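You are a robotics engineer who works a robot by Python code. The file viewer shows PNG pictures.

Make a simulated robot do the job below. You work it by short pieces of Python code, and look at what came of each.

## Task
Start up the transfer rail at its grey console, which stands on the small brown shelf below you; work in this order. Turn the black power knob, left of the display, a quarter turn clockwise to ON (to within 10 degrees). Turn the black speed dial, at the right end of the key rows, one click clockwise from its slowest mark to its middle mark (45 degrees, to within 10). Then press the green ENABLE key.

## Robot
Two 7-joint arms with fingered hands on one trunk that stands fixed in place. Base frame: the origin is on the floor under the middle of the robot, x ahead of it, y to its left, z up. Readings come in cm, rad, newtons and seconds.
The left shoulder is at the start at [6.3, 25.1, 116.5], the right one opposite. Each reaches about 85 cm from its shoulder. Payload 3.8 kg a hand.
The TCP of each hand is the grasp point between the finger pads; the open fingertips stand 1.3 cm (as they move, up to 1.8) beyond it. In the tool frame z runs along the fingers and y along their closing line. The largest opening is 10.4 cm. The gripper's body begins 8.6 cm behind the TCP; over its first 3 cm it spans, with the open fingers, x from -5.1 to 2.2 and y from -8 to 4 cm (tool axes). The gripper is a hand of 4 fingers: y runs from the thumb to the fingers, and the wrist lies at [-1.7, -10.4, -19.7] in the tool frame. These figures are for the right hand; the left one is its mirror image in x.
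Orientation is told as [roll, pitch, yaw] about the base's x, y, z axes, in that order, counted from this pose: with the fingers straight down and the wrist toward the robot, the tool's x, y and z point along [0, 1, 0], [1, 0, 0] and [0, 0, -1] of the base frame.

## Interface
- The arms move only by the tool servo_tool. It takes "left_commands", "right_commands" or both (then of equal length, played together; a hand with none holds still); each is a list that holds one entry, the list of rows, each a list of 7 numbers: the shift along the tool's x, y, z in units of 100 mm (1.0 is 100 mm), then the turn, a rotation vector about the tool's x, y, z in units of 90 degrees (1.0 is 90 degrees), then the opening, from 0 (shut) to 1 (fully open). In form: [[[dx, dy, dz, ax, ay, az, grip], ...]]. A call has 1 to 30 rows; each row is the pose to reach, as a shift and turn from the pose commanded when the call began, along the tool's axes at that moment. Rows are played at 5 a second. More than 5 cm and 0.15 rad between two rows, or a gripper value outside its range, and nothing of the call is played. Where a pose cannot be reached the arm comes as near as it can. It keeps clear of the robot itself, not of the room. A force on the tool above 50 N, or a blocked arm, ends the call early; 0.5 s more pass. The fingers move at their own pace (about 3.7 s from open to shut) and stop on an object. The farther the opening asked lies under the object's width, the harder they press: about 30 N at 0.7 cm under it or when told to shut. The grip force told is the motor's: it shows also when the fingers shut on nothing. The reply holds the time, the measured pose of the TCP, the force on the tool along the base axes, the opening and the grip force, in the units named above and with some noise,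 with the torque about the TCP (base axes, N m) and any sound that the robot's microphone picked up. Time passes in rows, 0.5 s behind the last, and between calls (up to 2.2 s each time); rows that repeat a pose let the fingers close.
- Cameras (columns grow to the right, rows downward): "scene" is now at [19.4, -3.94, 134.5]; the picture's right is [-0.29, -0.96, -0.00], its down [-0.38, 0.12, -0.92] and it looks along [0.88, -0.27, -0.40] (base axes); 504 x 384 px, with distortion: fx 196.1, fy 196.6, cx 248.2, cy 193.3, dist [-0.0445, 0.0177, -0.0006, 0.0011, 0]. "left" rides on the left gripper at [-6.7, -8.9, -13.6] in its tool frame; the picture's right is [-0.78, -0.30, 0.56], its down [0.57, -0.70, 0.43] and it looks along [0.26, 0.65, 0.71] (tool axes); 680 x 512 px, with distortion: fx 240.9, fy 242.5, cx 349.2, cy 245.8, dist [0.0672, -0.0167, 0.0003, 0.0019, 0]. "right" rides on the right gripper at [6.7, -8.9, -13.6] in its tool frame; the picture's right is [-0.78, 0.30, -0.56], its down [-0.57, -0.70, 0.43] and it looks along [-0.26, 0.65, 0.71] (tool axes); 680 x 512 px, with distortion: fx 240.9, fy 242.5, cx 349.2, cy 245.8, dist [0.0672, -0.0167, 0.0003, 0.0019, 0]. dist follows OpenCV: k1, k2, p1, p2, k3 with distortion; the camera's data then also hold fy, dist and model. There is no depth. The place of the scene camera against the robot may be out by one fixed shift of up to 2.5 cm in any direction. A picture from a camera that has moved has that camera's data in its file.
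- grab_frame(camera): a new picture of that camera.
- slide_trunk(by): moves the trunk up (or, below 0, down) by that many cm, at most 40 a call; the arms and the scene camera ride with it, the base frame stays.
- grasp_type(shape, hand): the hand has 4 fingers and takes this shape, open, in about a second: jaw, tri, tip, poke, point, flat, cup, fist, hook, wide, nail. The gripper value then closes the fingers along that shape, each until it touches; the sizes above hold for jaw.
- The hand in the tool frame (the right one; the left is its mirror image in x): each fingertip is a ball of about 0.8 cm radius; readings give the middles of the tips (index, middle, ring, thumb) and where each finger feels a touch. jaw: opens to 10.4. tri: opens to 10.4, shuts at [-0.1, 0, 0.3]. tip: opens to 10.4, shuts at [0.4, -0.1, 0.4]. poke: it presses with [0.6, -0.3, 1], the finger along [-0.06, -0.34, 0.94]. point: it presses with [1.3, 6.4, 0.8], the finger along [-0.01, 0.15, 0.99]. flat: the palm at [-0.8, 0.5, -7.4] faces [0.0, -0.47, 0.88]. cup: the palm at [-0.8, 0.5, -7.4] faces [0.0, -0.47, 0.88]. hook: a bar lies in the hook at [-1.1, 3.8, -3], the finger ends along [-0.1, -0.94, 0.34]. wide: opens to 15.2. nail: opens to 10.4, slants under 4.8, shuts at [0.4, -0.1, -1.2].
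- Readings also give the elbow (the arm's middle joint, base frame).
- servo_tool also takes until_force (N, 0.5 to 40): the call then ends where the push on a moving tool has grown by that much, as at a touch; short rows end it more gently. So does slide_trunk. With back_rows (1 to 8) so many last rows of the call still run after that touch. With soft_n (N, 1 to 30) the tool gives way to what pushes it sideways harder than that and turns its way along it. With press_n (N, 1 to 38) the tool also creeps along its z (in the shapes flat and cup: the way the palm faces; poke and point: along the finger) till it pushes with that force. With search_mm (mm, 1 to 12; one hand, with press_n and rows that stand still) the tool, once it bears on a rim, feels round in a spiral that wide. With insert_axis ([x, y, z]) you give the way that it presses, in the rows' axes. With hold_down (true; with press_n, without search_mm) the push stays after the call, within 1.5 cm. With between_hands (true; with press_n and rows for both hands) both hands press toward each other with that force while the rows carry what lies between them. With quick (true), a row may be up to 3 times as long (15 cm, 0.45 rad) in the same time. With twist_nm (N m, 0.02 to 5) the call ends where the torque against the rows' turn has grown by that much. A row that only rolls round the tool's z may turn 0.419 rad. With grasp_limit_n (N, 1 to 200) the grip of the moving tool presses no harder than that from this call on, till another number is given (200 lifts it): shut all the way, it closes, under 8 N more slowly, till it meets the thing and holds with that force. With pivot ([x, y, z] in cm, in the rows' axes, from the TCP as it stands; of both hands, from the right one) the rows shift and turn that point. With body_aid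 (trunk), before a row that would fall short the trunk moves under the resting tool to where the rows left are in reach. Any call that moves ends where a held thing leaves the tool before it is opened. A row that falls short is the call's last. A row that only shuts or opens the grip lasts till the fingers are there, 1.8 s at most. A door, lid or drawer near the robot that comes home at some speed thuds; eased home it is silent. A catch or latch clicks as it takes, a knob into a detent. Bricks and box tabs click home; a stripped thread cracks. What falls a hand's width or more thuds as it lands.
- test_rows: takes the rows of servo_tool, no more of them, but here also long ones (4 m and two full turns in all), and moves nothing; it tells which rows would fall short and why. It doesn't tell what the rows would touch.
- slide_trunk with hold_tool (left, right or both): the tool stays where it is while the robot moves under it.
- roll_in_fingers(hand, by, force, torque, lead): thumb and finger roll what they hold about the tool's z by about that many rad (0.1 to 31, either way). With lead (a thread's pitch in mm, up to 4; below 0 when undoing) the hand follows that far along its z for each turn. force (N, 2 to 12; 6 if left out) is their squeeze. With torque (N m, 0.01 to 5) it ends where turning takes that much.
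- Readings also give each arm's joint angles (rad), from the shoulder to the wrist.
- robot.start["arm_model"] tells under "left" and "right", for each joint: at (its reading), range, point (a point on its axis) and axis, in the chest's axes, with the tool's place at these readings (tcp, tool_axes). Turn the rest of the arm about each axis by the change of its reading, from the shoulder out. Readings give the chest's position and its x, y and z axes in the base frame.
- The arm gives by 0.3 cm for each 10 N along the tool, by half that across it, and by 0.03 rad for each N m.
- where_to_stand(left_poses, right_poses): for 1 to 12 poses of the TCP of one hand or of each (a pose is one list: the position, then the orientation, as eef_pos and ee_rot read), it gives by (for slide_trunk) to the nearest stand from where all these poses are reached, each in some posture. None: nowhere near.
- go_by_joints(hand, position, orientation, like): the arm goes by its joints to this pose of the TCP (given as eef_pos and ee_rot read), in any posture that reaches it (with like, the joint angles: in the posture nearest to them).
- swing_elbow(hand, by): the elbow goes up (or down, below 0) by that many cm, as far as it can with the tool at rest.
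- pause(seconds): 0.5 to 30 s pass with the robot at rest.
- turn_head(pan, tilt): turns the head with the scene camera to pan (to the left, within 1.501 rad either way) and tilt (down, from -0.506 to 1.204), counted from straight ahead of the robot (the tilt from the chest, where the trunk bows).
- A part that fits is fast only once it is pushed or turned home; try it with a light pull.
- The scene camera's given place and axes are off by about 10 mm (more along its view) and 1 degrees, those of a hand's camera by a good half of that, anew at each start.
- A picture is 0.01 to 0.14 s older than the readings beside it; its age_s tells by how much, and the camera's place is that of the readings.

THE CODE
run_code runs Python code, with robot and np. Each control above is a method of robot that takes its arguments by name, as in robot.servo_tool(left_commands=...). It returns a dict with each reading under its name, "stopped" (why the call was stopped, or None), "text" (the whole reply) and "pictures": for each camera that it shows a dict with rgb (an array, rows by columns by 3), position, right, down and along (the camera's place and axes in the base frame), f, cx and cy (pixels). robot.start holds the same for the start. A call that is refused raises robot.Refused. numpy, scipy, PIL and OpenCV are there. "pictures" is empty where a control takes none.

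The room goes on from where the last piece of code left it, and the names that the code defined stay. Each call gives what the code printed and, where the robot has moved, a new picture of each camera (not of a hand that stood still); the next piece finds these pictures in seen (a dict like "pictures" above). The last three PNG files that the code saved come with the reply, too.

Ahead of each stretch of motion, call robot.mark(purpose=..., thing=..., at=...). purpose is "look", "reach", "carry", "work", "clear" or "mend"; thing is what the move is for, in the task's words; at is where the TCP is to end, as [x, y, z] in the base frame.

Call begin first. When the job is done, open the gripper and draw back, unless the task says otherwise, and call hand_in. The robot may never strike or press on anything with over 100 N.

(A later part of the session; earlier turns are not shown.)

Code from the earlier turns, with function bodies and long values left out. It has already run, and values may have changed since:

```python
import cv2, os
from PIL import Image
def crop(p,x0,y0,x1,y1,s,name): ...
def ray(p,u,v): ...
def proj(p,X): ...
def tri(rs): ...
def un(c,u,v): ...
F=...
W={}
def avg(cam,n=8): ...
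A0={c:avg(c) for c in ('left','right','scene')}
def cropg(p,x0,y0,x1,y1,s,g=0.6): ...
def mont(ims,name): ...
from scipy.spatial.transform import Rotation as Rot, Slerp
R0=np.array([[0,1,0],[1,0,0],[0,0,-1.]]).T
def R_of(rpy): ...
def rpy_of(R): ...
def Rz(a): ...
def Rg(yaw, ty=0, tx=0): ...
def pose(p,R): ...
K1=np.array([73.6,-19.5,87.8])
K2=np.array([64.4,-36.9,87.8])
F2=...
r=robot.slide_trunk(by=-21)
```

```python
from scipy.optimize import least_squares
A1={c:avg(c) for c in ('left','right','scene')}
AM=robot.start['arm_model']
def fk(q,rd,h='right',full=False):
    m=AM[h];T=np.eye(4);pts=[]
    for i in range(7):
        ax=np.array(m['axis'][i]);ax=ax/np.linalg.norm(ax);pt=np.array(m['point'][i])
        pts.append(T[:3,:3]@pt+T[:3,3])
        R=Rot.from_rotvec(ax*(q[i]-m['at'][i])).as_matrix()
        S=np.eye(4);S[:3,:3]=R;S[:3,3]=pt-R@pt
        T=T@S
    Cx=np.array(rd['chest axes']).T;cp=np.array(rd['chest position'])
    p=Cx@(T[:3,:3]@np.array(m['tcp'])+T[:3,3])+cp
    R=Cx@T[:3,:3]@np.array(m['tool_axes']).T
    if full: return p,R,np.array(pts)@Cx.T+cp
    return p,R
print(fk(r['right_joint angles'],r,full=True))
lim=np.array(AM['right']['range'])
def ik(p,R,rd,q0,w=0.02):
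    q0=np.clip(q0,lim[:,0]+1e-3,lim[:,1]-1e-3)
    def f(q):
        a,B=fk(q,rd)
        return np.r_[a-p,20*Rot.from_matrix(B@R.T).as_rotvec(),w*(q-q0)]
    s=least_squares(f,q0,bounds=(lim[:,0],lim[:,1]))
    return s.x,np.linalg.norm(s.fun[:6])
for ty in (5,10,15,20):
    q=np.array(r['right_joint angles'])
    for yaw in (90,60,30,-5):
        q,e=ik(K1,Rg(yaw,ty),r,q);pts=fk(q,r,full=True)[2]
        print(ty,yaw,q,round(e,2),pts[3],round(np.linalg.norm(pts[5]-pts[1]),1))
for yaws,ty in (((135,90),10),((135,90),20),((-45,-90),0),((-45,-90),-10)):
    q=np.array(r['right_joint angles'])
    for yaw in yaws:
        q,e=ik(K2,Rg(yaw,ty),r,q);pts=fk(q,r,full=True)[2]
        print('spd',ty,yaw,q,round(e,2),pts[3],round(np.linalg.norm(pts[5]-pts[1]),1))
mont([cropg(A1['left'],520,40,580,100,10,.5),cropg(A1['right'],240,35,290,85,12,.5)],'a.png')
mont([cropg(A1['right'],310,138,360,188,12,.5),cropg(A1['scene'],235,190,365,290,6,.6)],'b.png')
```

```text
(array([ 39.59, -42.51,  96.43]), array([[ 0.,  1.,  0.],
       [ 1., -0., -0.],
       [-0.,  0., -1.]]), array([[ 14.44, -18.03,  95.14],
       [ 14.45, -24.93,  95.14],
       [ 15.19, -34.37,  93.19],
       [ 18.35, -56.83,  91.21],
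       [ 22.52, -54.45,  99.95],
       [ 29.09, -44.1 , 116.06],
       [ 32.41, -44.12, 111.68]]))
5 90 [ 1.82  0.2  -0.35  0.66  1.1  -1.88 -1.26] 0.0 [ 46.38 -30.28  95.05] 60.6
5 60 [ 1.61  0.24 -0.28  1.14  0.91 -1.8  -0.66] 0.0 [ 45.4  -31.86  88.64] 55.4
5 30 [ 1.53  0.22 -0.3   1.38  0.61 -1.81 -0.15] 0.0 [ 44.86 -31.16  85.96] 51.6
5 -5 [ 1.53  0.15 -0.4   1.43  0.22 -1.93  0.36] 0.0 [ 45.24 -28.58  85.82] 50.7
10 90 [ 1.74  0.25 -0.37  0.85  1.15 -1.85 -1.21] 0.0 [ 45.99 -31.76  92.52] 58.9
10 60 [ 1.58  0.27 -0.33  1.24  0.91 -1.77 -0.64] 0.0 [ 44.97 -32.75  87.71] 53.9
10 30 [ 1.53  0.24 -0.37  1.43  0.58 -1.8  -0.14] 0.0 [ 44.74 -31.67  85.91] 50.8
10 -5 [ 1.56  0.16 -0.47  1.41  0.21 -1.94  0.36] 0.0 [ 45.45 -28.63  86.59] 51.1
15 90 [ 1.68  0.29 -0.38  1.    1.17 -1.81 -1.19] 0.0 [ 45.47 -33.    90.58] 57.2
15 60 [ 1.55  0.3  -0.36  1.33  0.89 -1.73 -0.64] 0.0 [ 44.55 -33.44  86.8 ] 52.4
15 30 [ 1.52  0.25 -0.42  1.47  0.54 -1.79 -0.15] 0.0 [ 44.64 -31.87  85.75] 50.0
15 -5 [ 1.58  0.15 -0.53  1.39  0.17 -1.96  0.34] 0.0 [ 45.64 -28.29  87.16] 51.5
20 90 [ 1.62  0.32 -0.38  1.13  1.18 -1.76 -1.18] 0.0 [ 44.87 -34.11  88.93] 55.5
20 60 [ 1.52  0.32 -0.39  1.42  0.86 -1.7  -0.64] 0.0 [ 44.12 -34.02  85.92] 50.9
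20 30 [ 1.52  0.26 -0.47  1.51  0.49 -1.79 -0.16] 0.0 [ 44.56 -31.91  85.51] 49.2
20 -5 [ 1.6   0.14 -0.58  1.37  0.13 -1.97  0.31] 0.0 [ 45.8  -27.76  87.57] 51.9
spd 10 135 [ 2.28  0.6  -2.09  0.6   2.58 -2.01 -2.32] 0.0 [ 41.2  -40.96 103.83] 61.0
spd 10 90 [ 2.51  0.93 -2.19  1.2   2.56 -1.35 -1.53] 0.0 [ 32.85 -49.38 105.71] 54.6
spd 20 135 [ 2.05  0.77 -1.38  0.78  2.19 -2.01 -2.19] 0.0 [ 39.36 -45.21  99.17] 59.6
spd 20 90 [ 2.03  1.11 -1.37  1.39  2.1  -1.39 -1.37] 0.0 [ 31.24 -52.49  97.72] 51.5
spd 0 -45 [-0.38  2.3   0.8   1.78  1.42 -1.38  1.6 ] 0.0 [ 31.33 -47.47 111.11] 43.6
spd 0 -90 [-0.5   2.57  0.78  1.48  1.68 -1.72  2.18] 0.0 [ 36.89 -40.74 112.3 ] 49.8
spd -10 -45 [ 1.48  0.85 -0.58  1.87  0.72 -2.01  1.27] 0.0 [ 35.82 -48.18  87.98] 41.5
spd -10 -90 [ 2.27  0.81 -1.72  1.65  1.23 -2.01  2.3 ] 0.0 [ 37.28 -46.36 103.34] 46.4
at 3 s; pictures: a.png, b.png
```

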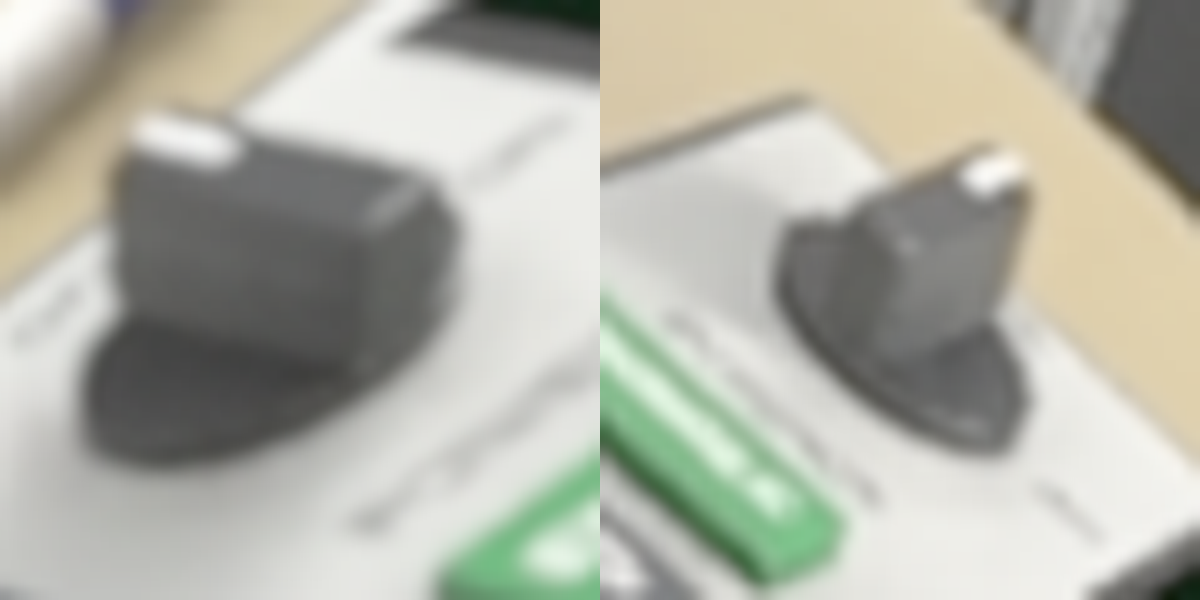

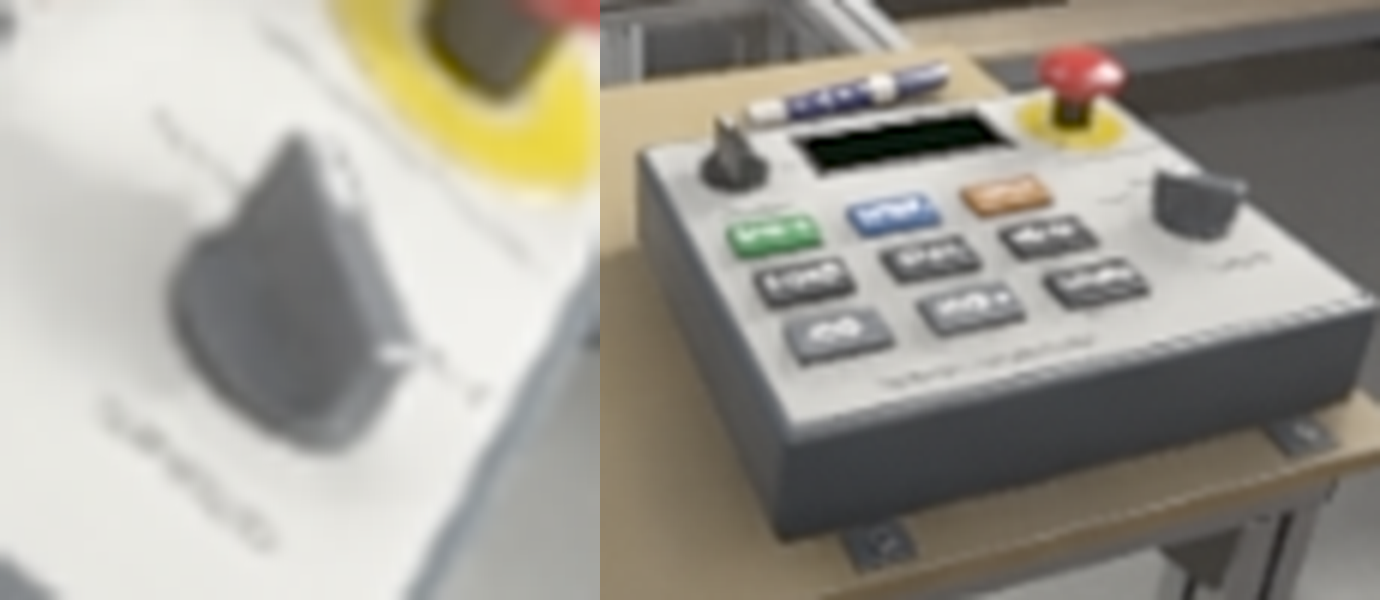

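```python
def cur(rd,h='right'): return np.array(rd[h+'_eef_pos'],float),R_of(rd[h+'_ee_rot'])
def row(p0,Ra,p,R,g):
    return [float(x) for x in np.r_[Ra.T@(np.array(p)-p0)/10,Rot.from_matrix(Ra.T@R).as_rotvec()/(np.pi/2),np.clip(g,0,1)]]
def ease(n,k=0.6):
    t=np.arange(1,n+1)/n
    return (1-k)*t+k*(0.5-0.5*np.cos(np.pi*t))
def bez(ctrl,s):
    c=[np.array(x,float) for x in ctrl]
    while len(c)>1: c=[a*(1-s)+b*s for a,b in zip(c[:-1],c[1:])]
    return c[0]
def path(ctrl,Ra,Rb,g0,g1,n):
    sl=Slerp([0,1],Rot.from_matrix([Ra,Rb]))
    return [(bez(ctrl,s),sl(min(s,1)).as_matrix(),g0+(g1-g0)*s) for s in ease(n)]
def rows(p0,Ra,pl): return [[row(p0,Ra,*x) for x in pl]]
def show(r):
    print('stopped:',r['stopped'])
    print('\n'.join(l for l in r['text'].split('\n') if not l.startswith('left_') or 'eef' in l))
p0,Ra=cur(r)
TY=12
Rp=Rg(90,TY)
pre=K1+np.array([0,0,4.5])
pl=path([p0,[55,-33,99],[70,-21,99],pre],Ra,Rp,1,0.4,18)
print(robot.test_rows(right_commands=rows(p0,Ra,pl))['text'])
pl2=pl[2::3]+[(K1,Rg(y,TY),0.3) for y in (90,60,30,0,-8)]+[(K1+[0,0,6],Rg(0,TY),.3)]
print(robot.test_rows(right_commands=rows(p0,Ra,pl2))['text'])
for ya,yb,ty in ((-45,-95,0),(-45,-95,8),(135,85,15),(135,85,20)):
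    pl3=pl2+[(K2+[0,0,6],Rg(ya,ty),.3),(K2,Rg(ya,ty),.3),(K2,Rg(yb,ty),.3),(K2+[0,0,6],Rg(yb,ty),.3)]
    print(ya,ty,robot.test_rows(right_commands=rows(p0,Ra,pl3))['text'])
```

```text
right hand would fall short: row 16, 17, 18 (row 16: joint 2 at its end (1 is at the shoulder); short by 1.3 cm and 0.087 rad; another posture of the arm reaches the last pose; with body_aid the robot looks for a place from which the rows are in reach)
right fingertips at the last pose, as now bent (base frame): [[72.5, -13.4, 92.1], [74.7, -13.3, 92.5], [77.0, -13.3, 93.4], [73.6, -25.3, 92.5]]
right hand would fall short: row 6, 7, 8, 10, 11, 12 (row 6: joint 2 at its end (1 is at the shoulder); short by 2.7 cm and 0.175 rad; another posture of the arm reaches the last pose; with body_aid the robot looks for a place from which the rows are in reach)
right fingertips at the last pose, as now bent (base frame): [[79.5, -18.2, 93.6], [79.6, -20.5, 93.9], [79.6, -22.8, 94.8], [67.6, -19.4, 94.0]]
-45 0 right hand would fall short: row 6, 7, 8, 10, 11, 12, 13 (row 6: joint 2 at its end (1 is at the shoulder); short by 2.7 cm and 0.175 rad; another posture of the arm reaches the last pose; with body_aid the robot looks for a place from which the rows are in reach)
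right fingertips at the last pose, as now bent (base frame): [[65.1, -42.7, 93.7], [62.8, -42.6, 93.6], [60.4, -42.4, 94.0], [64.9, -30.8, 94.0]]
-45 8 right hand would fall short: row 6, 7, 8, 10, 11, 12, 13, 16 (row 6: joint 2 at its end (1 is at the shoulder); short by 2.7 cm and 0.175 rad; another posture of the arm reaches the last pose; with body_aid the robot looks for a place from which the rows are in reach)
right fingertips at the last pose, as now bent (base frame): [[65.0, -42.7, 93.6], [62.7, -42.6, 93.8], [60.4, -42.4, 94.5], [64.9, -30.8, 94.0]]
135 15 right hand would fall short: row 6, 7, 8, 10, 11, 12, 13 (row 6: joint 2 at its end (1 is at the shoulder); short by 2.7 cm and 0.175 rad; another posture of the arm reaches the last pose; with body_aid the robot looks for a place from which the rows are in reach)
right fingertips at the last pose, as now bent (base frame): [[63.8, -30.8, 93.5], [66.1, -30.9, 94.0], [68.3, -31.1, 95.0], [63.9, -42.7, 93.9]]
135 20 right hand would fall short: row 6, 7, 8, 10, 11, 12, 13 (row 6: joint 2 at its end (1 is at the shoulder); short by 2.7 cm and 0.175 rad; another posture of the arm reaches the last pose; with body_aid the robot looks for a place from which the rows are in reach)
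right fingertips at the last pose, as now bent (base frame): [[63.9, -30.8, 93.4], [66.1, -30.9, 94.1], [68.2, -31.1, 95.3], [63.9, -42.7, 93.9]]
at 3 s; pictures: scene
```

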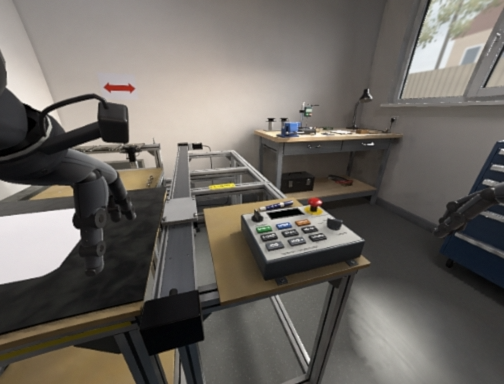

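```python
def path2(ctrl,Ra,Rb,g0,g1,n,pw=1):
    sl=Slerp([0,1],Rot.from_matrix([Ra,Rb]))
    return [(bez(ctrl,s),sl(min(s,1)**pw).as_matrix(),g0+(g1-g0)*s) for s in ease(n)]
def T(p0,Ra,pl): return robot.test_rows(right_commands=rows(p0,Ra,pl))['text'].split('\n')[0]
for ctrl in ([p0,[48,-28,96],[66,-20,97],pre],[p0,[55,-30,96],[70,-21,96],pre],[p0,[42,-25,95],[62,-20,96],pre]):
    for pw in (1,1.5):
        pl=path2(ctrl,Ra,Rp,1,0.4,20,pw)
        print(pw,T(p0,Ra,pl+[(K1,Rg(y,TY),0.3) for y in (90,60,30,0,-8)]+[(K1+[0,0,5],Rg(0,TY),.3)]))
q0=np.array(r['right_joint angles'])
q1,e=ik(pre,Rp,r,np.array([1.85,.4,-.7,.85,1.4,-1.8,-1.2]));print(q1,e)
for s in np.linspace(0,1,9):
    p,R,pts=fk(q0+(q1-q0)*s,r,full=True);print(p,np.degrees(rpy_of(R)),pts[3])
```

```text
1 right hand would fall short: row 18, 19, 20, 21, 22, 24, 25, 26 (row 18: joint 2 at its end (1 is at the shoulder); short by 0.7 cm and 0.035 rad; another posture of the arm reaches the last pose; with body_aid the robot looks for a place from which the rows are in reach)
1.5 right hand would fall short: row 18, 19, 20, 21, 22, 24, 25, 26 (row 18: joint 2 at its end (1 is at the shoulder); short by 0.4 cm and 0.035 rad; another posture of the arm reaches the last pose; with body_aid the robot looks for a place from which the rows are in reach)
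1 right hand would fall short: row 18, 19, 20, 21, 22, 24, 25, 26 (row 18: joint 2 at its end (1 is at the shoulder); short by 1.0 cm and 0.07 rad; another posture of the arm reaches the last pose; with body_aid the robot looks for a place from which the rows are in reach)
1.5 right hand would fall short: row 18, 19, 20, 21, 22, 24, 25, 26 (row 18: joint 2 at its end (1 is at the shoulder); short by 0.7 cm and 0.07 rad; another posture of the arm reaches the last pose; with body_aid the robot looks for a place from which the rows are in reach)
1 right hand would fall short: row 19, 20, 21, 22, 24, 25, 26 (row 19: joint 2 at its end (1 is at the shoulder); short by 1.4 cm and 0.052 rad; another posture of the arm reaches the last pose; with body_aid the robot looks for a place from which the rows are in reach)
1.5 right hand would fall short: row 19, 20, 21, 22, 24, 25, 26 (row 19: joint 2 at its end (1 is at the shoulder); short by 1.1 cm and 0.07 rad; another posture of the arm reaches the last pose; with body_aid the robot looks for a place from which the rows are in reach)
[ 1.89  0.33 -0.66  0.81  1.43 -1.76 -1.17] 3.5335832885224396e-06
[ 39.59 -42.51  96.43] [-0.22 -0.19 -0.06] [ 18.35 -56.83  91.21]
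[ 43.38 -43.65  95.61] [ 6.7  -1.09  9.75] [ 21.3  -55.79  88.14]
[ 47.99 -43.64  94.3 ] [11.4  -3.92 20.39] [ 25.05 -54.13  86.02]
[ 53.17 -42.08  92.88] [13.29 -7.58 31.59] [ 29.28 -51.88  85.03]
[ 58.49 -38.89  91.72] [ 12.18 -10.85  43.38] [ 33.64 -49.07  85.28]
[ 63.46 -34.37  91.05] [  8.28 -12.54  55.69] [ 37.76 -45.78  86.77]
[ 67.68 -29.12  90.91] [  2.26 -11.63  68.12] [ 41.29 -42.08  89.36]
[ 71.02 -23.91  91.29] [-4.83 -7.49 79.85] [ 43.96 -38.05  92.84]
[ 73.6 -19.5  92.3] [-12.   0.  90.] [ 45.53 -33.8   96.94]
at 3 s; pictures: scene
```

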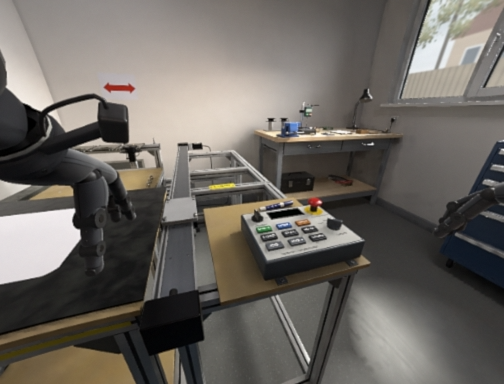

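```python
tips=np.array([[1.2,5.9,.3],[-1.1,6,.4],[-3.5,6,0],[0,-6,.1]])
for tgt,yaw in (([70,-20.5,97],85),([69,-21,97],80),([71,-20,96.5],90)):
    q1,e=ik(np.array(tgt,float),Rg(yaw,TY),r,np.array([1.75,.3,-.45,.95,1.2,-1.85,-1.2]));print(tgt,q1,e)
    for s in np.linspace(0,1,9):
        p,R,pts=fk(q0+(q1-q0)*s,r,full=True);print(p,np.degrees(rpy_of(R)),pts[3],round((tips@R.T+p)[:,2].min()-.8,1))
```

```text
[70, -20.5, 97] [ 1.84  0.32 -0.39  1.04  1.24 -1.94 -0.96] 9.16363289205714e-06
[ 39.59 -42.51  96.43] [-0.22 -0.19 -0.06] [ 18.35 -56.83  91.21] 95.3
[ 42.87 -43.95  95.89] [ 5.44 -1.83  7.45] [ 21.2  -55.8   88.08] 94.8
[ 46.86 -44.33  94.92] [ 9.23 -4.38 16.1 ] [ 24.84 -54.15  85.85] 93.6
[ 51.42 -43.29  93.93] [10.73 -7.28 25.87] [ 28.97 -51.92  84.72] 92.3
[ 56.21 -40.71  93.31] [ 9.74 -9.8  36.75] [ 33.27 -49.15  84.78] 91.4
[ 60.81 -36.73  93.3 ] [  6.32 -11.08  48.65] [ 37.39 -45.89  86.04] 91.3
[ 64.8  -31.68  93.97] [  0.94 -10.26  61.17] [ 40.99 -42.2   88.4 ] 92.0
[ 67.89 -26.08  95.25] [-5.51 -6.66 73.57] [ 43.79 -38.18  91.69] 93.7
[ 70.  -20.5  97. ] [-12.   0.  85.] [ 45.55 -33.9   95.62] 95.7
[69, -21, 97] [ 1.79  0.34 -0.37  1.17  1.22 -1.95 -0.84] 1.6388305090496174e-05
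[ 39.59 -42.51  96.43] [-0.22 -0.19 -0.06] [ 18.35 -56.83  91.21] 95.3
[ 42.74 -43.76  95.8 ] [ 5.02 -1.72  6.92] [ 21.1  -55.83  88.14] 94.7
[ 46.54 -44.    94.84] [ 8.53 -3.99 15.  ] [ 24.6  -54.26  85.91] 93.5
[ 50.86 -42.94  93.9 ] [ 9.97 -6.53 24.14] [ 28.57 -52.12  84.68] 92.3
[ 55.41 -40.47  93.32] [ 9.11 -8.76 34.33] [ 32.74 -49.47  84.57] 91.5
[ 59.81 -36.7   93.33] [ 5.97 -9.91 45.49] [ 36.77 -46.34  85.59] 91.4
[ 63.7  -31.91  94.  ] [ 0.91 -9.22 57.27] [ 40.38 -42.81  87.66] 92.1
[ 66.8  -26.52  95.26] [-5.37 -6.03 69.04] [ 43.28 -38.95  90.62] 93.7
[ 69. -21.  97.] [-12.   0.  80.] [ 45.26 -34.82  94.26] 95.7
[71, -20, 96.5] [ 1.88  0.29 -0.41  0.91  1.25 -1.94 -1.09] 3.805170680306676e-06
[ 39.59 -42.51  96.43] [-0.22 -0.19 -0.06] [ 18.35 -56.83  91.21] 95.3
[ 43.02 -44.18  95.95] [ 5.86 -1.94  7.97] [ 21.3  -55.76  88.01] 94.8
[ 47.22 -44.71  94.93] [ 9.9  -4.78 17.21] [ 25.08 -54.04  85.77] 93.5
[ 52.04 -43.69  93.83] [11.46 -8.04 27.58] [ 29.37 -51.71  84.71] 92.1
[ 57.1  -40.97  93.09] [ 10.31 -10.86  39.14] [ 33.79 -48.8   84.93] 91.1
[ 61.89 -36.73  92.99] [  6.57 -12.26  51.79] [ 37.98 -45.38  86.42] 90.8
[ 65.96 -31.4   93.59] [  0.88 -11.28  65.06] [ 41.57 -41.53  89.06] 91.5
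[ 69.02 -25.6   94.81] [-5.71 -7.26 78.1 ] [ 44.25 -37.33  92.64] 93.2
[ 71.  -20.   96.5] [-12.  -0.  90.] [ 45.78 -32.88  96.84] 95.2
at 3 s; pictures: none, as the robot has not moved
```

```python
tgt=[70.5,-20.3,97.0]
robot.mark(purpose='reach',thing='black power knob',at=tgt)
r=robot.grasp_type(shape='tri',hand='right')
r=robot.go_by_joints(hand='right',position=tgt,orientation=[float(x) for x in rpy_of(Rg(85,TY))],like=[1.85,0.32,-0.42,1.0,1.26,-1.92,-0.96])
show(r)
```

```text
stopped: None
t: 7.9
left_eef_pos: [56.89, 7.99, 97.69]
right_eef_pos: [70.69, -20.32, 96.86]
right_ee_rot: [-0.207, -0.002, 1.482]
right_wrist_force: [0.4, -0.2, -0.5]
right_ft_torque: [0.01, -0.02, 0.0]
right_width: 10.36
right_grip_force: 0.1
right_shape: tri
right_fingertips: [[1.18, 5.88, 0.3], [-1.11, 5.97, 0.42], [-2.98, -0.67, -5.31], [0.06, -6.0, -0.01]]
right_joint angles: [1.951, 0.456, -0.756, 1.028, 1.566, -1.751, -0.93]
right_elbow: [44.05, -37.34, 98.46]
trunk travel left (down, up): [-10.8, 64.9]
chest position: [12.99, 0.01, 95.59]
chest axes: [[0.9413, 0.0002, -0.3375], [-0.0001, 1.0, 0.0004], [0.3375, -0.0003, 0.9413]]
head pan, tilt: [-0.295, 0.403]
at 8 s; pictures: scene, right
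```

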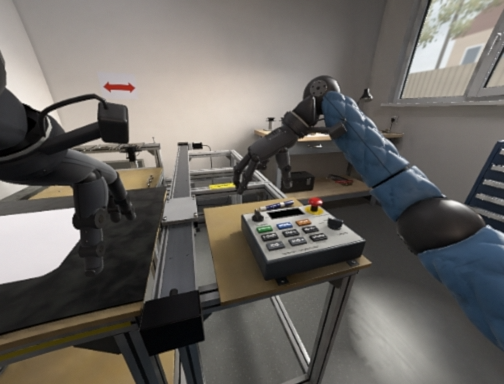

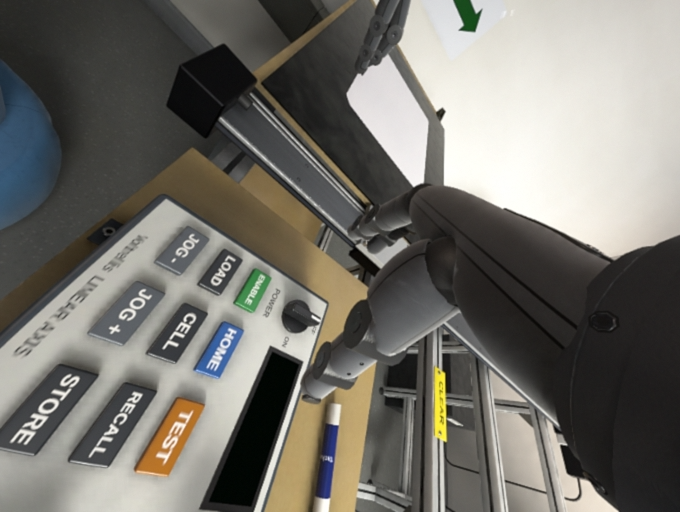

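```python
A2={c:avg(c) for c in ('left','right','scene')}
r2=r
cropg(A2['right'],150,180,350,400,6,.7).save('a.png')
cropg(A1['right'],155,30,380,230,6,.7).save('b.png')
cropg(A1['left'],480,0,680,200,6,.7).save('c.png')
```

```text
at 8 s; pictures: a.png, b.png, c.png
```

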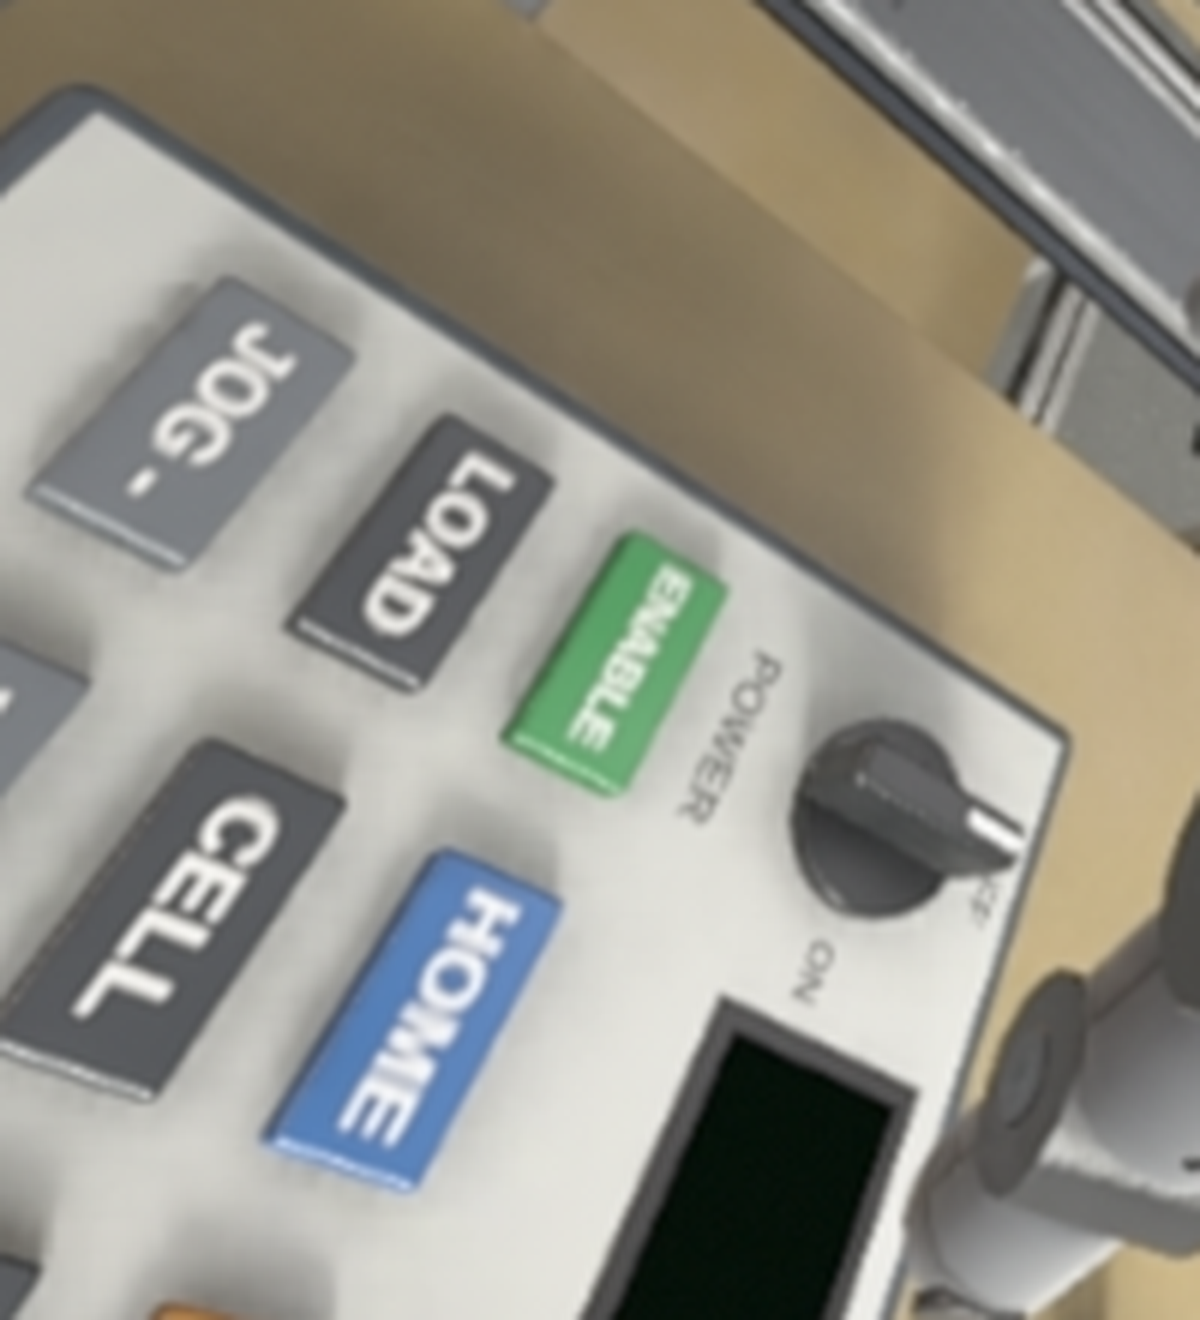

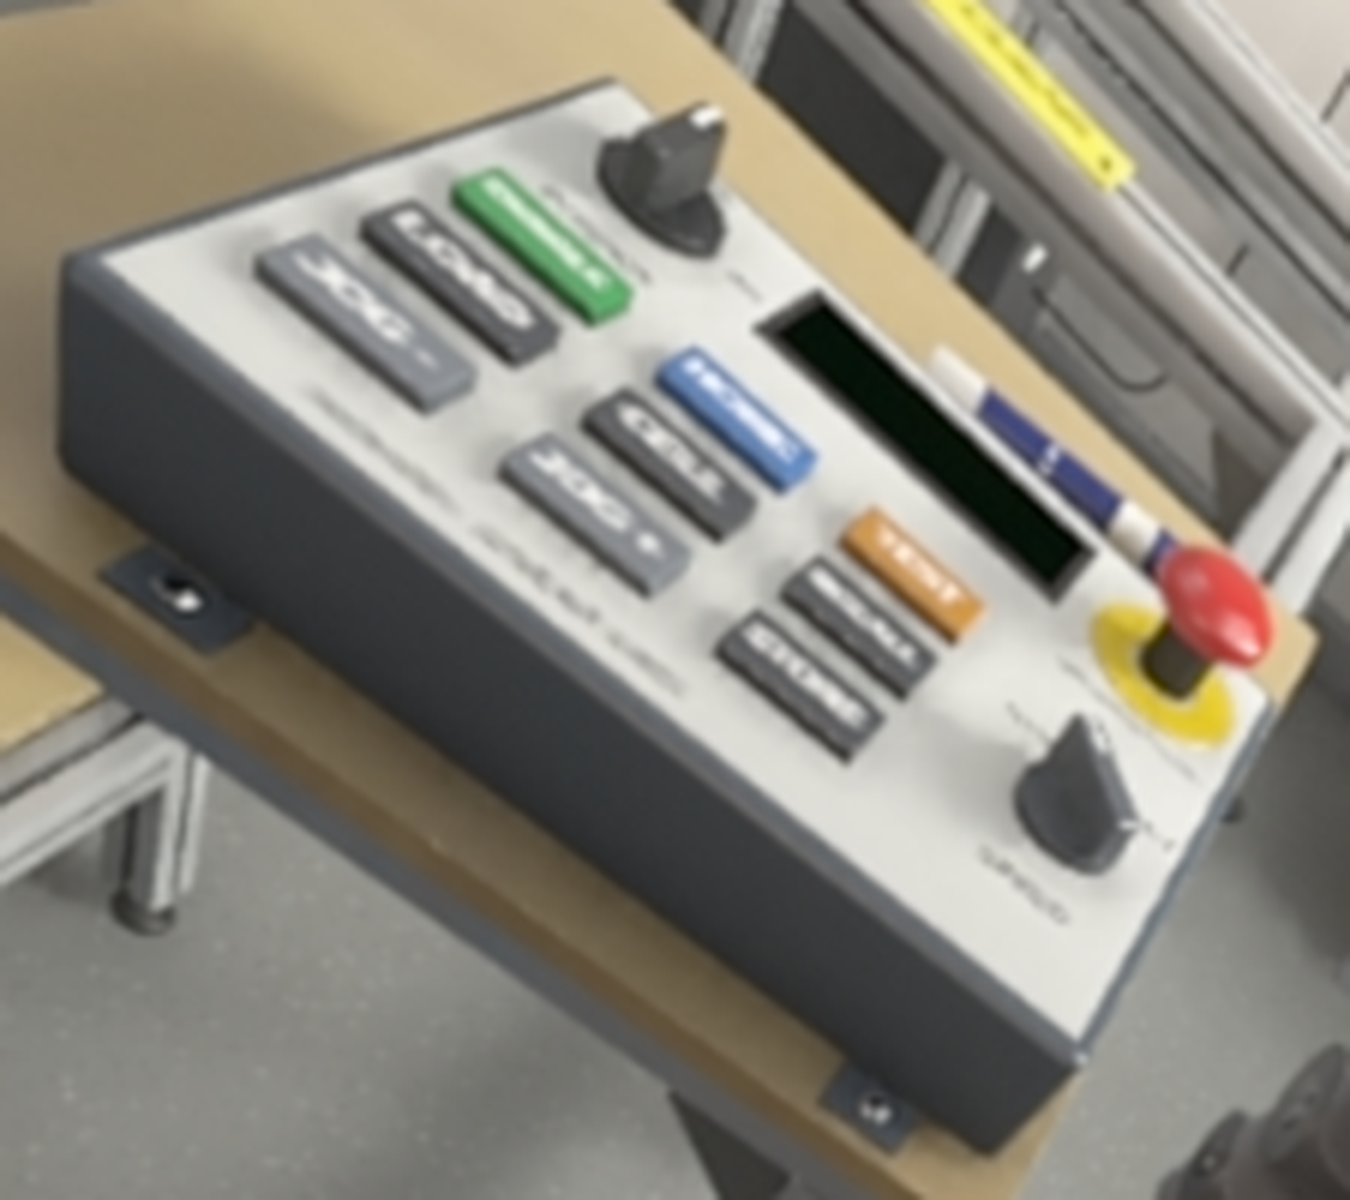

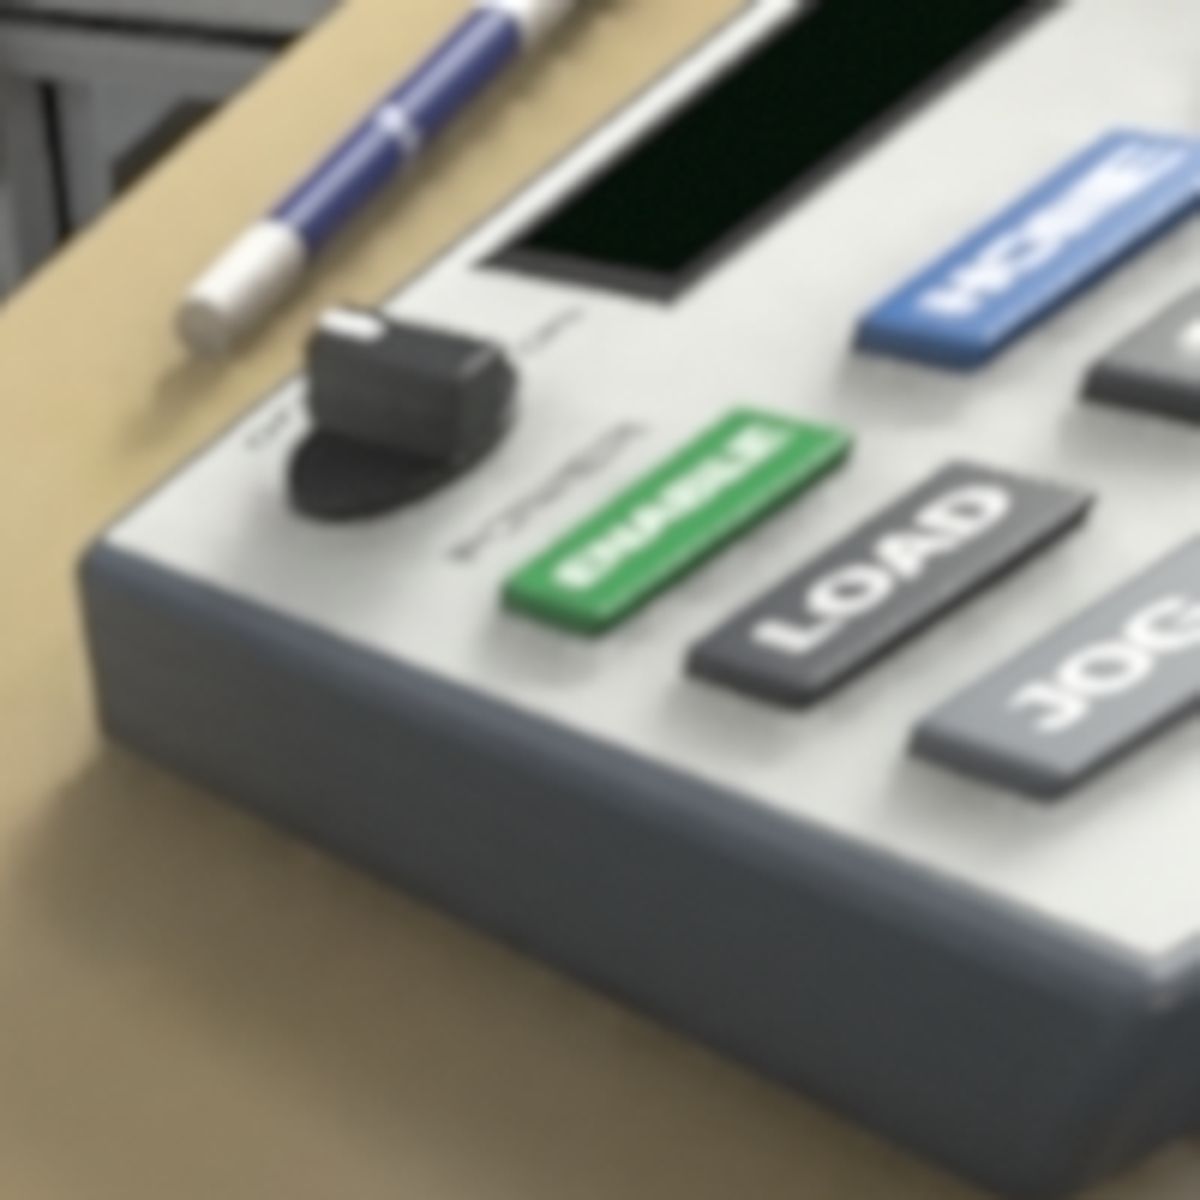

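```python
def U(x0,y0,s,d): return {k:(x0+(u+.5)/s-.5,y0+(v+.5)/s-.5) for k,(u,v) in d.items()}
OBS=[]
OBS.append(('right',A0['right'],U(150,120,6,{k:f['right'] for k,f in F.items() if 'right' in f and k not in('pwrbase','spd','estop','screw')})))
OBS.append(('left',A0['left'],U(490,70,5,{k:f['left'] for k,f in F.items() if 'left' in f and k not in('pwrbase','spd','estop','screw')})))
OBS.append(('scene',A0['scene'],U(220,220,8,{k:f['scene'] for k,f in F.items() if 'scene' in f and k not in('pwrbase','spd','estop','screw')})))
for i,(c,o) in enumerate((('right',(0,0,3)),('left',(280,150,3)),('scene',(0,150,4)))):
    OBS[i][2].update(U(*o,{k:f[c] for k,f in F2.items() if c in f and k in('shelfBL','shelfFL')}))
OBS.append(('right',A2['right'],U(150,180,6,{'FL':(97,110),'BL':(1063,744),'dBL':(724,995),'dTL':(918,1090),'enable':(630,657),'home':(428,1012),'pwrtip':(996,831)})))
OBS.append(('right',A1['right'],U(155,30,6,{'FL':(100,261),'BL':(616,84),'FR':(1077,1036),'dBL':(752,328),'dTL':(822,289),'dTR':(1099,551),'dBR':(1057,604),'enable':(545,238),'home':(740,409),'test':(917,565),'pwrtip':(706,117),'shelfBR':(1318,632)})))
OBS.append(('left',A1['left'],U(480,0,6,{'FL':(1155,958),'BL':(104,536),'dBL':(672,305),'dTL':(468,266),'enable':(674,507),'home':(1040,231),'pwrtip':(352,323)})))
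OBS.append(('scene',A1['scene'],U(135,190,6,{'FL':(795,425),'BL':(648,153),'FR':(1368,295),'dBL':(817,175),'dTL':(792,134),'dTR':(980,109),'dBR':(1017,146),'enable':(773,231),'home':(893,210),'test':(1005,190),'shelfBR':(966,44)})))
def corr(p,e):
    R=np.array([p['right'],p['down'],p['along']]).T
    u,_,vt=np.linalg.svd(R);R=u@vt
    R2=R@Rot.from_rotvec(np.radians(e[3:])).as_matrix()
    q=dict(p);q['position']=np.array(p['position'])+R@e[:3];q['right'],q['down'],q['along']=R2.T
    return q
W.update({'shelfBL':np.array([93.8,-6.3,80.4]),'shelfFL':np.array([55.5,-6.3,80.3])})
def BA():
    global E,WB
    names=sorted({k for o in OBS for k in o[2]});ci={'right':0,'left':1,'scene':2};n=len(OBS)
    def f(x):
        e=x[:18].reshape(3,6);pe=x[18:18+6*n].reshape(n,6);X=dict(zip(names,x[18+6*n:].reshape(-1,3)));res=[]
        for j,(c,p,d) in enumerate(OBS):
            q=corr(p,e[ci[c]]+pe[j]);res.append(((proj(q,np.array([X[k] for k in d]))-np.array(list(d.values())))/0.4).ravel())
        res+= [e[0]/[.4,.4,.4,.5,.5,.5],e[1]/[.4,.4,.4,.5,.5,.5],e[2]/[1.5,1.5,1.5,1,1,1],(pe/[.03,.03,.03,.06,.06,.06]).ravel()]
        return np.concatenate(res)
    s=least_squares(f,np.r_[np.zeros(18+6*n),np.array([W[k] for k in names]).ravel()],loss='soft_l1')
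    sd=np.sqrt(np.diag(np.linalg.inv(s.jac.T@s.jac)))
    E=dict(zip(ci,s.x[:18].reshape(3,6)));WB=dict(zip(names,s.x[18+6*n:].reshape(-1,3)))
    print(E,'rms',np.sqrt(np.mean(s.fun**2)),np.abs(s.fun).max())
    for k,d in zip(names,sd[18+6*n:].reshape(-1,3)):print(k,WB[k],d)
BA()
```

```text
{'right': array([ 0.25,  0.39, -0.11,  0.39,  0.02,  0.05]), 'left': array([-0.1 ,  0.14,  0.3 ,  0.1 ,  0.47,  0.6 ]), 'scene': array([ 0.43, -1.09, -0.54, -0.29, -0.44, -0.31])} rms 0.7884389368317701 6.167391957338424
BL [ 76.67 -16.32  86.15] [0.18 0.21 0.36]
FL [ 57.82 -16.42  85.97] [0.12 0.11 0.36]
FR [ 57.77 -40.35  86.12] [0.26 0.18 0.4 ]
dBL [ 72.01 -23.18  86.18] [0.17 0.18 0.36]
dBR [ 72.06 -33.48  86.17] [0.21 0.2  0.37]
dTL [ 76.07 -23.19  86.15] [0.18 0.21 0.36]
dTR [ 75.93 -33.43  86.18] [0.22 0.22 0.37]
enable [ 67.88 -19.53  86.64] [0.15 0.16 0.36]
home [ 67.92 -24.95  86.62] [0.16 0.16 0.36]
jog+ [ 61.41 -24.92  86.38] [0.16 0.14 0.37]
jog- [ 61.27 -19.52  86.54] [0.15 0.13 0.37]
pwrtip [ 74.4  -19.59  88.38] [0.17 0.2  0.36]
shelfBL [93.05 -6.35 81.11] [0.3  0.31 0.44]
shelfBR [ 92.98 -41.61  81.28] [0.34 0.34 0.42]
shelfFL [55.39 -6.29 80.39] [0.14 0.12 0.41]
test [ 67.87 -30.32  86.68] [0.19 0.17 0.36]
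at 8 s; pictures: none, as the robot has not moved
```

```python
for c,p,d in OBS:
    q=corr(p,E[c]);print(c,{k:tuple(np.round(proj(q,WB[k])[0]-v,1)) for k,v in d.items()}.__repr__().replace('np.float64',''))
def circ(c,rad,n=(0,0,1)):
    n=np.array(n,float);n/=np.linalg.norm(n);a=np.cross(n,[1,0.1,0]);a/=np.linalg.norm(a);b=np.cross(n,a)
    t=np.linspace(0,2*np.pi,40)[:,None];return np.array(c)+rad*(np.cos(t)*a+np.sin(t)*b)
def knob(c,yaw,rs=1.5,L=1.4,w=.45,h0=.3,h=2.2):
    c=np.array(c,float);R=Rz(yaw);sq=np.array([[L,w,0],[L,-w,0],[-L,-w,0],[-L,w,0],[L,w,0]])@R.T+c
    return [circ(c+[0,0,h0/2],rs),sq+[0,0,h],sq+[0,0,h0]]+[np.array([s+[0,0,h0],s+[0,0,h]]) for s in sq[:4]]
def balls(rd,q,h='right'):
    p,R=cur(rd,h);return [circ(t,.8,t-q['position']) for t in np.array(rd[h+'_fingertips'])@R.T+p]
def over(q,box,s,lines,g=.55):
    im=np.array(cropg(q,*box,s,g))
    for l in lines:
        uv=(proj(q,l)-box[:2]+.5)*s-.5
        cv2.polylines(im,[np.round(uv).astype(np.int32)],False,(255,0,0),1,cv2.LINE_AA)
    return Image.fromarray(im)
def around(q,X,hw):
    u,v=np.round(proj(q,np.array(X))[0]).astype(int);return (int(u-hw),int(v-hw),int(u+hw),int(v+hw))
q=corr(A2['right'],E['right']);qs=corr(A2['scene'],E['scene'])
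q0_=corr(A1['right'],E['right'])
mont([over(q,(280,190,400,420),5,balls(r2,q)),over(qs,(220,140,320,240),9,balls(r2,qs))],'a.png')
kc=[73.45,-19.58,86.15]
ims=[]
for c,p,hw in (('right',A2['right'],25),('left',A1['left'],25),('right',A1['right'],25)):
    q=corr(p,E[c]);ims.append(over(q,around(q,np.array(kc)+[0,0,1],hw),10,knob(kc,0)))
mont(ims,'b.png')
```

```text
right {'BL': ((0.3), (-0.1)), 'FL': ((-0.1), (-0.4)), 'FR': ((-0.6), (-0.5)), 'dTL': ((-0.1), (-0.3)), 'dTR': ((0.2), (0.0)), 'dBR': ((0.1), (0.1)), 'dBL': ((-0.7), (0.1)), 'enable': ((0.2), (0.1)), 'home': ((0.3), (-0.1)), 'test': ((-0.1), (-0.1)), 'jog-': ((-0.1), (0.0)), 'jog+': ((0.2), (-0.2)), 'pwrtip': ((0.4), (0.1)), 'shelfBR': ((0.2), (-0.2)), 'shelfBL': ((-0.1), (0.0)), 'shelfFL': ((-0.3), (0.3))}
left {'BL': ((0.3), (-0.3)), 'FL': ((0.2), (0.1)), 'dTL': ((-1.2), (0.4)), 'dTR': ((0.1), (0.1)), 'dBR': ((-0.1), (0.2)), 'dBL': ((0.3), (1.4)), 'enable': ((0.1), (0.1)), 'home': ((-0.3), (-0.0)), 'test': ((-0.1), (0.1)), 'jog-': ((-0.0), (0.1)), 'jog+': ((0.1), (0.3)), 'pwrtip': ((0.1), (0.5)), 'shelfBR': ((0.2), (0.3)), 'shelfBL': ((-0.0), (0.1)), 'shelfFL': ((0.0), (-0.1))}
scene {'BL': ((-0.0), (0.2)), 'FL': ((0.5), (-0.0)), 'FR': ((0.2), (-0.2)), 'dTL': ((-0.5), (-0.3)), 'dTR': ((-0.1), (0.1)), 'dBR': ((0.9), (0.1)), 'dBL': ((-0.0), (0.3)), 'enable': ((0.3), (0.2)), 'home': ((0.2), (0.1)), 'test': ((0.2), (0.1)), 'jog-': ((0.3), (-0.1)), 'jog+': ((-0.0), (0.2)), 'pwrtip': ((0.6), (0.3)), 'shelfBR': ((0.1), (0.6)), 'shelfBL': ((0.2), (-0.1)), 'shelfFL': ((-0.0), (-0.3))}
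right {'FL': ((-0.2), (0.6)), 'BL': ((-0.1), (-0.3)), 'dBL': ((0.0), (0.2)), 'dTL': ((-0.1), (0.5)), 'enable': ((-0.2), (-0.3)), 'home': ((0.5), (-0.3)), 'pwrtip': ((-0.0), (0.0))}
right {'FL': ((-0.1), (-0.1)), 'BL': ((0.3), (0.1)), 'FR': ((0.3), (0.3)), 'dBL': ((0.1), (-0.1)), 'dTL': ((-0.5), (0.0)), 'dTR': ((-0.2), (0.1)), 'dBR': ((-0.2), (-0.1)), 'enable': ((0.5), (-0.1)), 'home': ((0.4), (0.4)), 'test': ((0.0), (0.0)), 'pwrtip': ((0.1), (-0.2)), 'shelfBR': ((0.2), (0.1))}
left {'FL': ((0.0), (-0.2)), 'BL': ((-0.0), (0.1)), 'dBL': ((-0.4), (-0.7)), 'dTL': ((0.5), (-0.5)), 'enable': ((-0.3), (-0.2)), 'home': ((1.0), (0.0)), 'pwrtip': ((-0.1), (-0.3))}
scene {'FL': ((-0.5), (-0.1)), 'BL': ((-0.5), (-0.7)), 'FR': ((-0.2), (0.1)), 'dBL': ((0.1), (0.3)), 'dTL': ((-1.1), (0.2)), 'dTR': ((-0.6), (-0.1)), 'dBR': ((0.2), (-0.2)), 'enable': ((0.2), (-0.1)), 'home': ((0.1), (0.0)), 'test': ((0.2), (0.1)), 'shelfBR': ((-2.6), (-0.3))}
at 8 s; pictures: a.png, b.png
```

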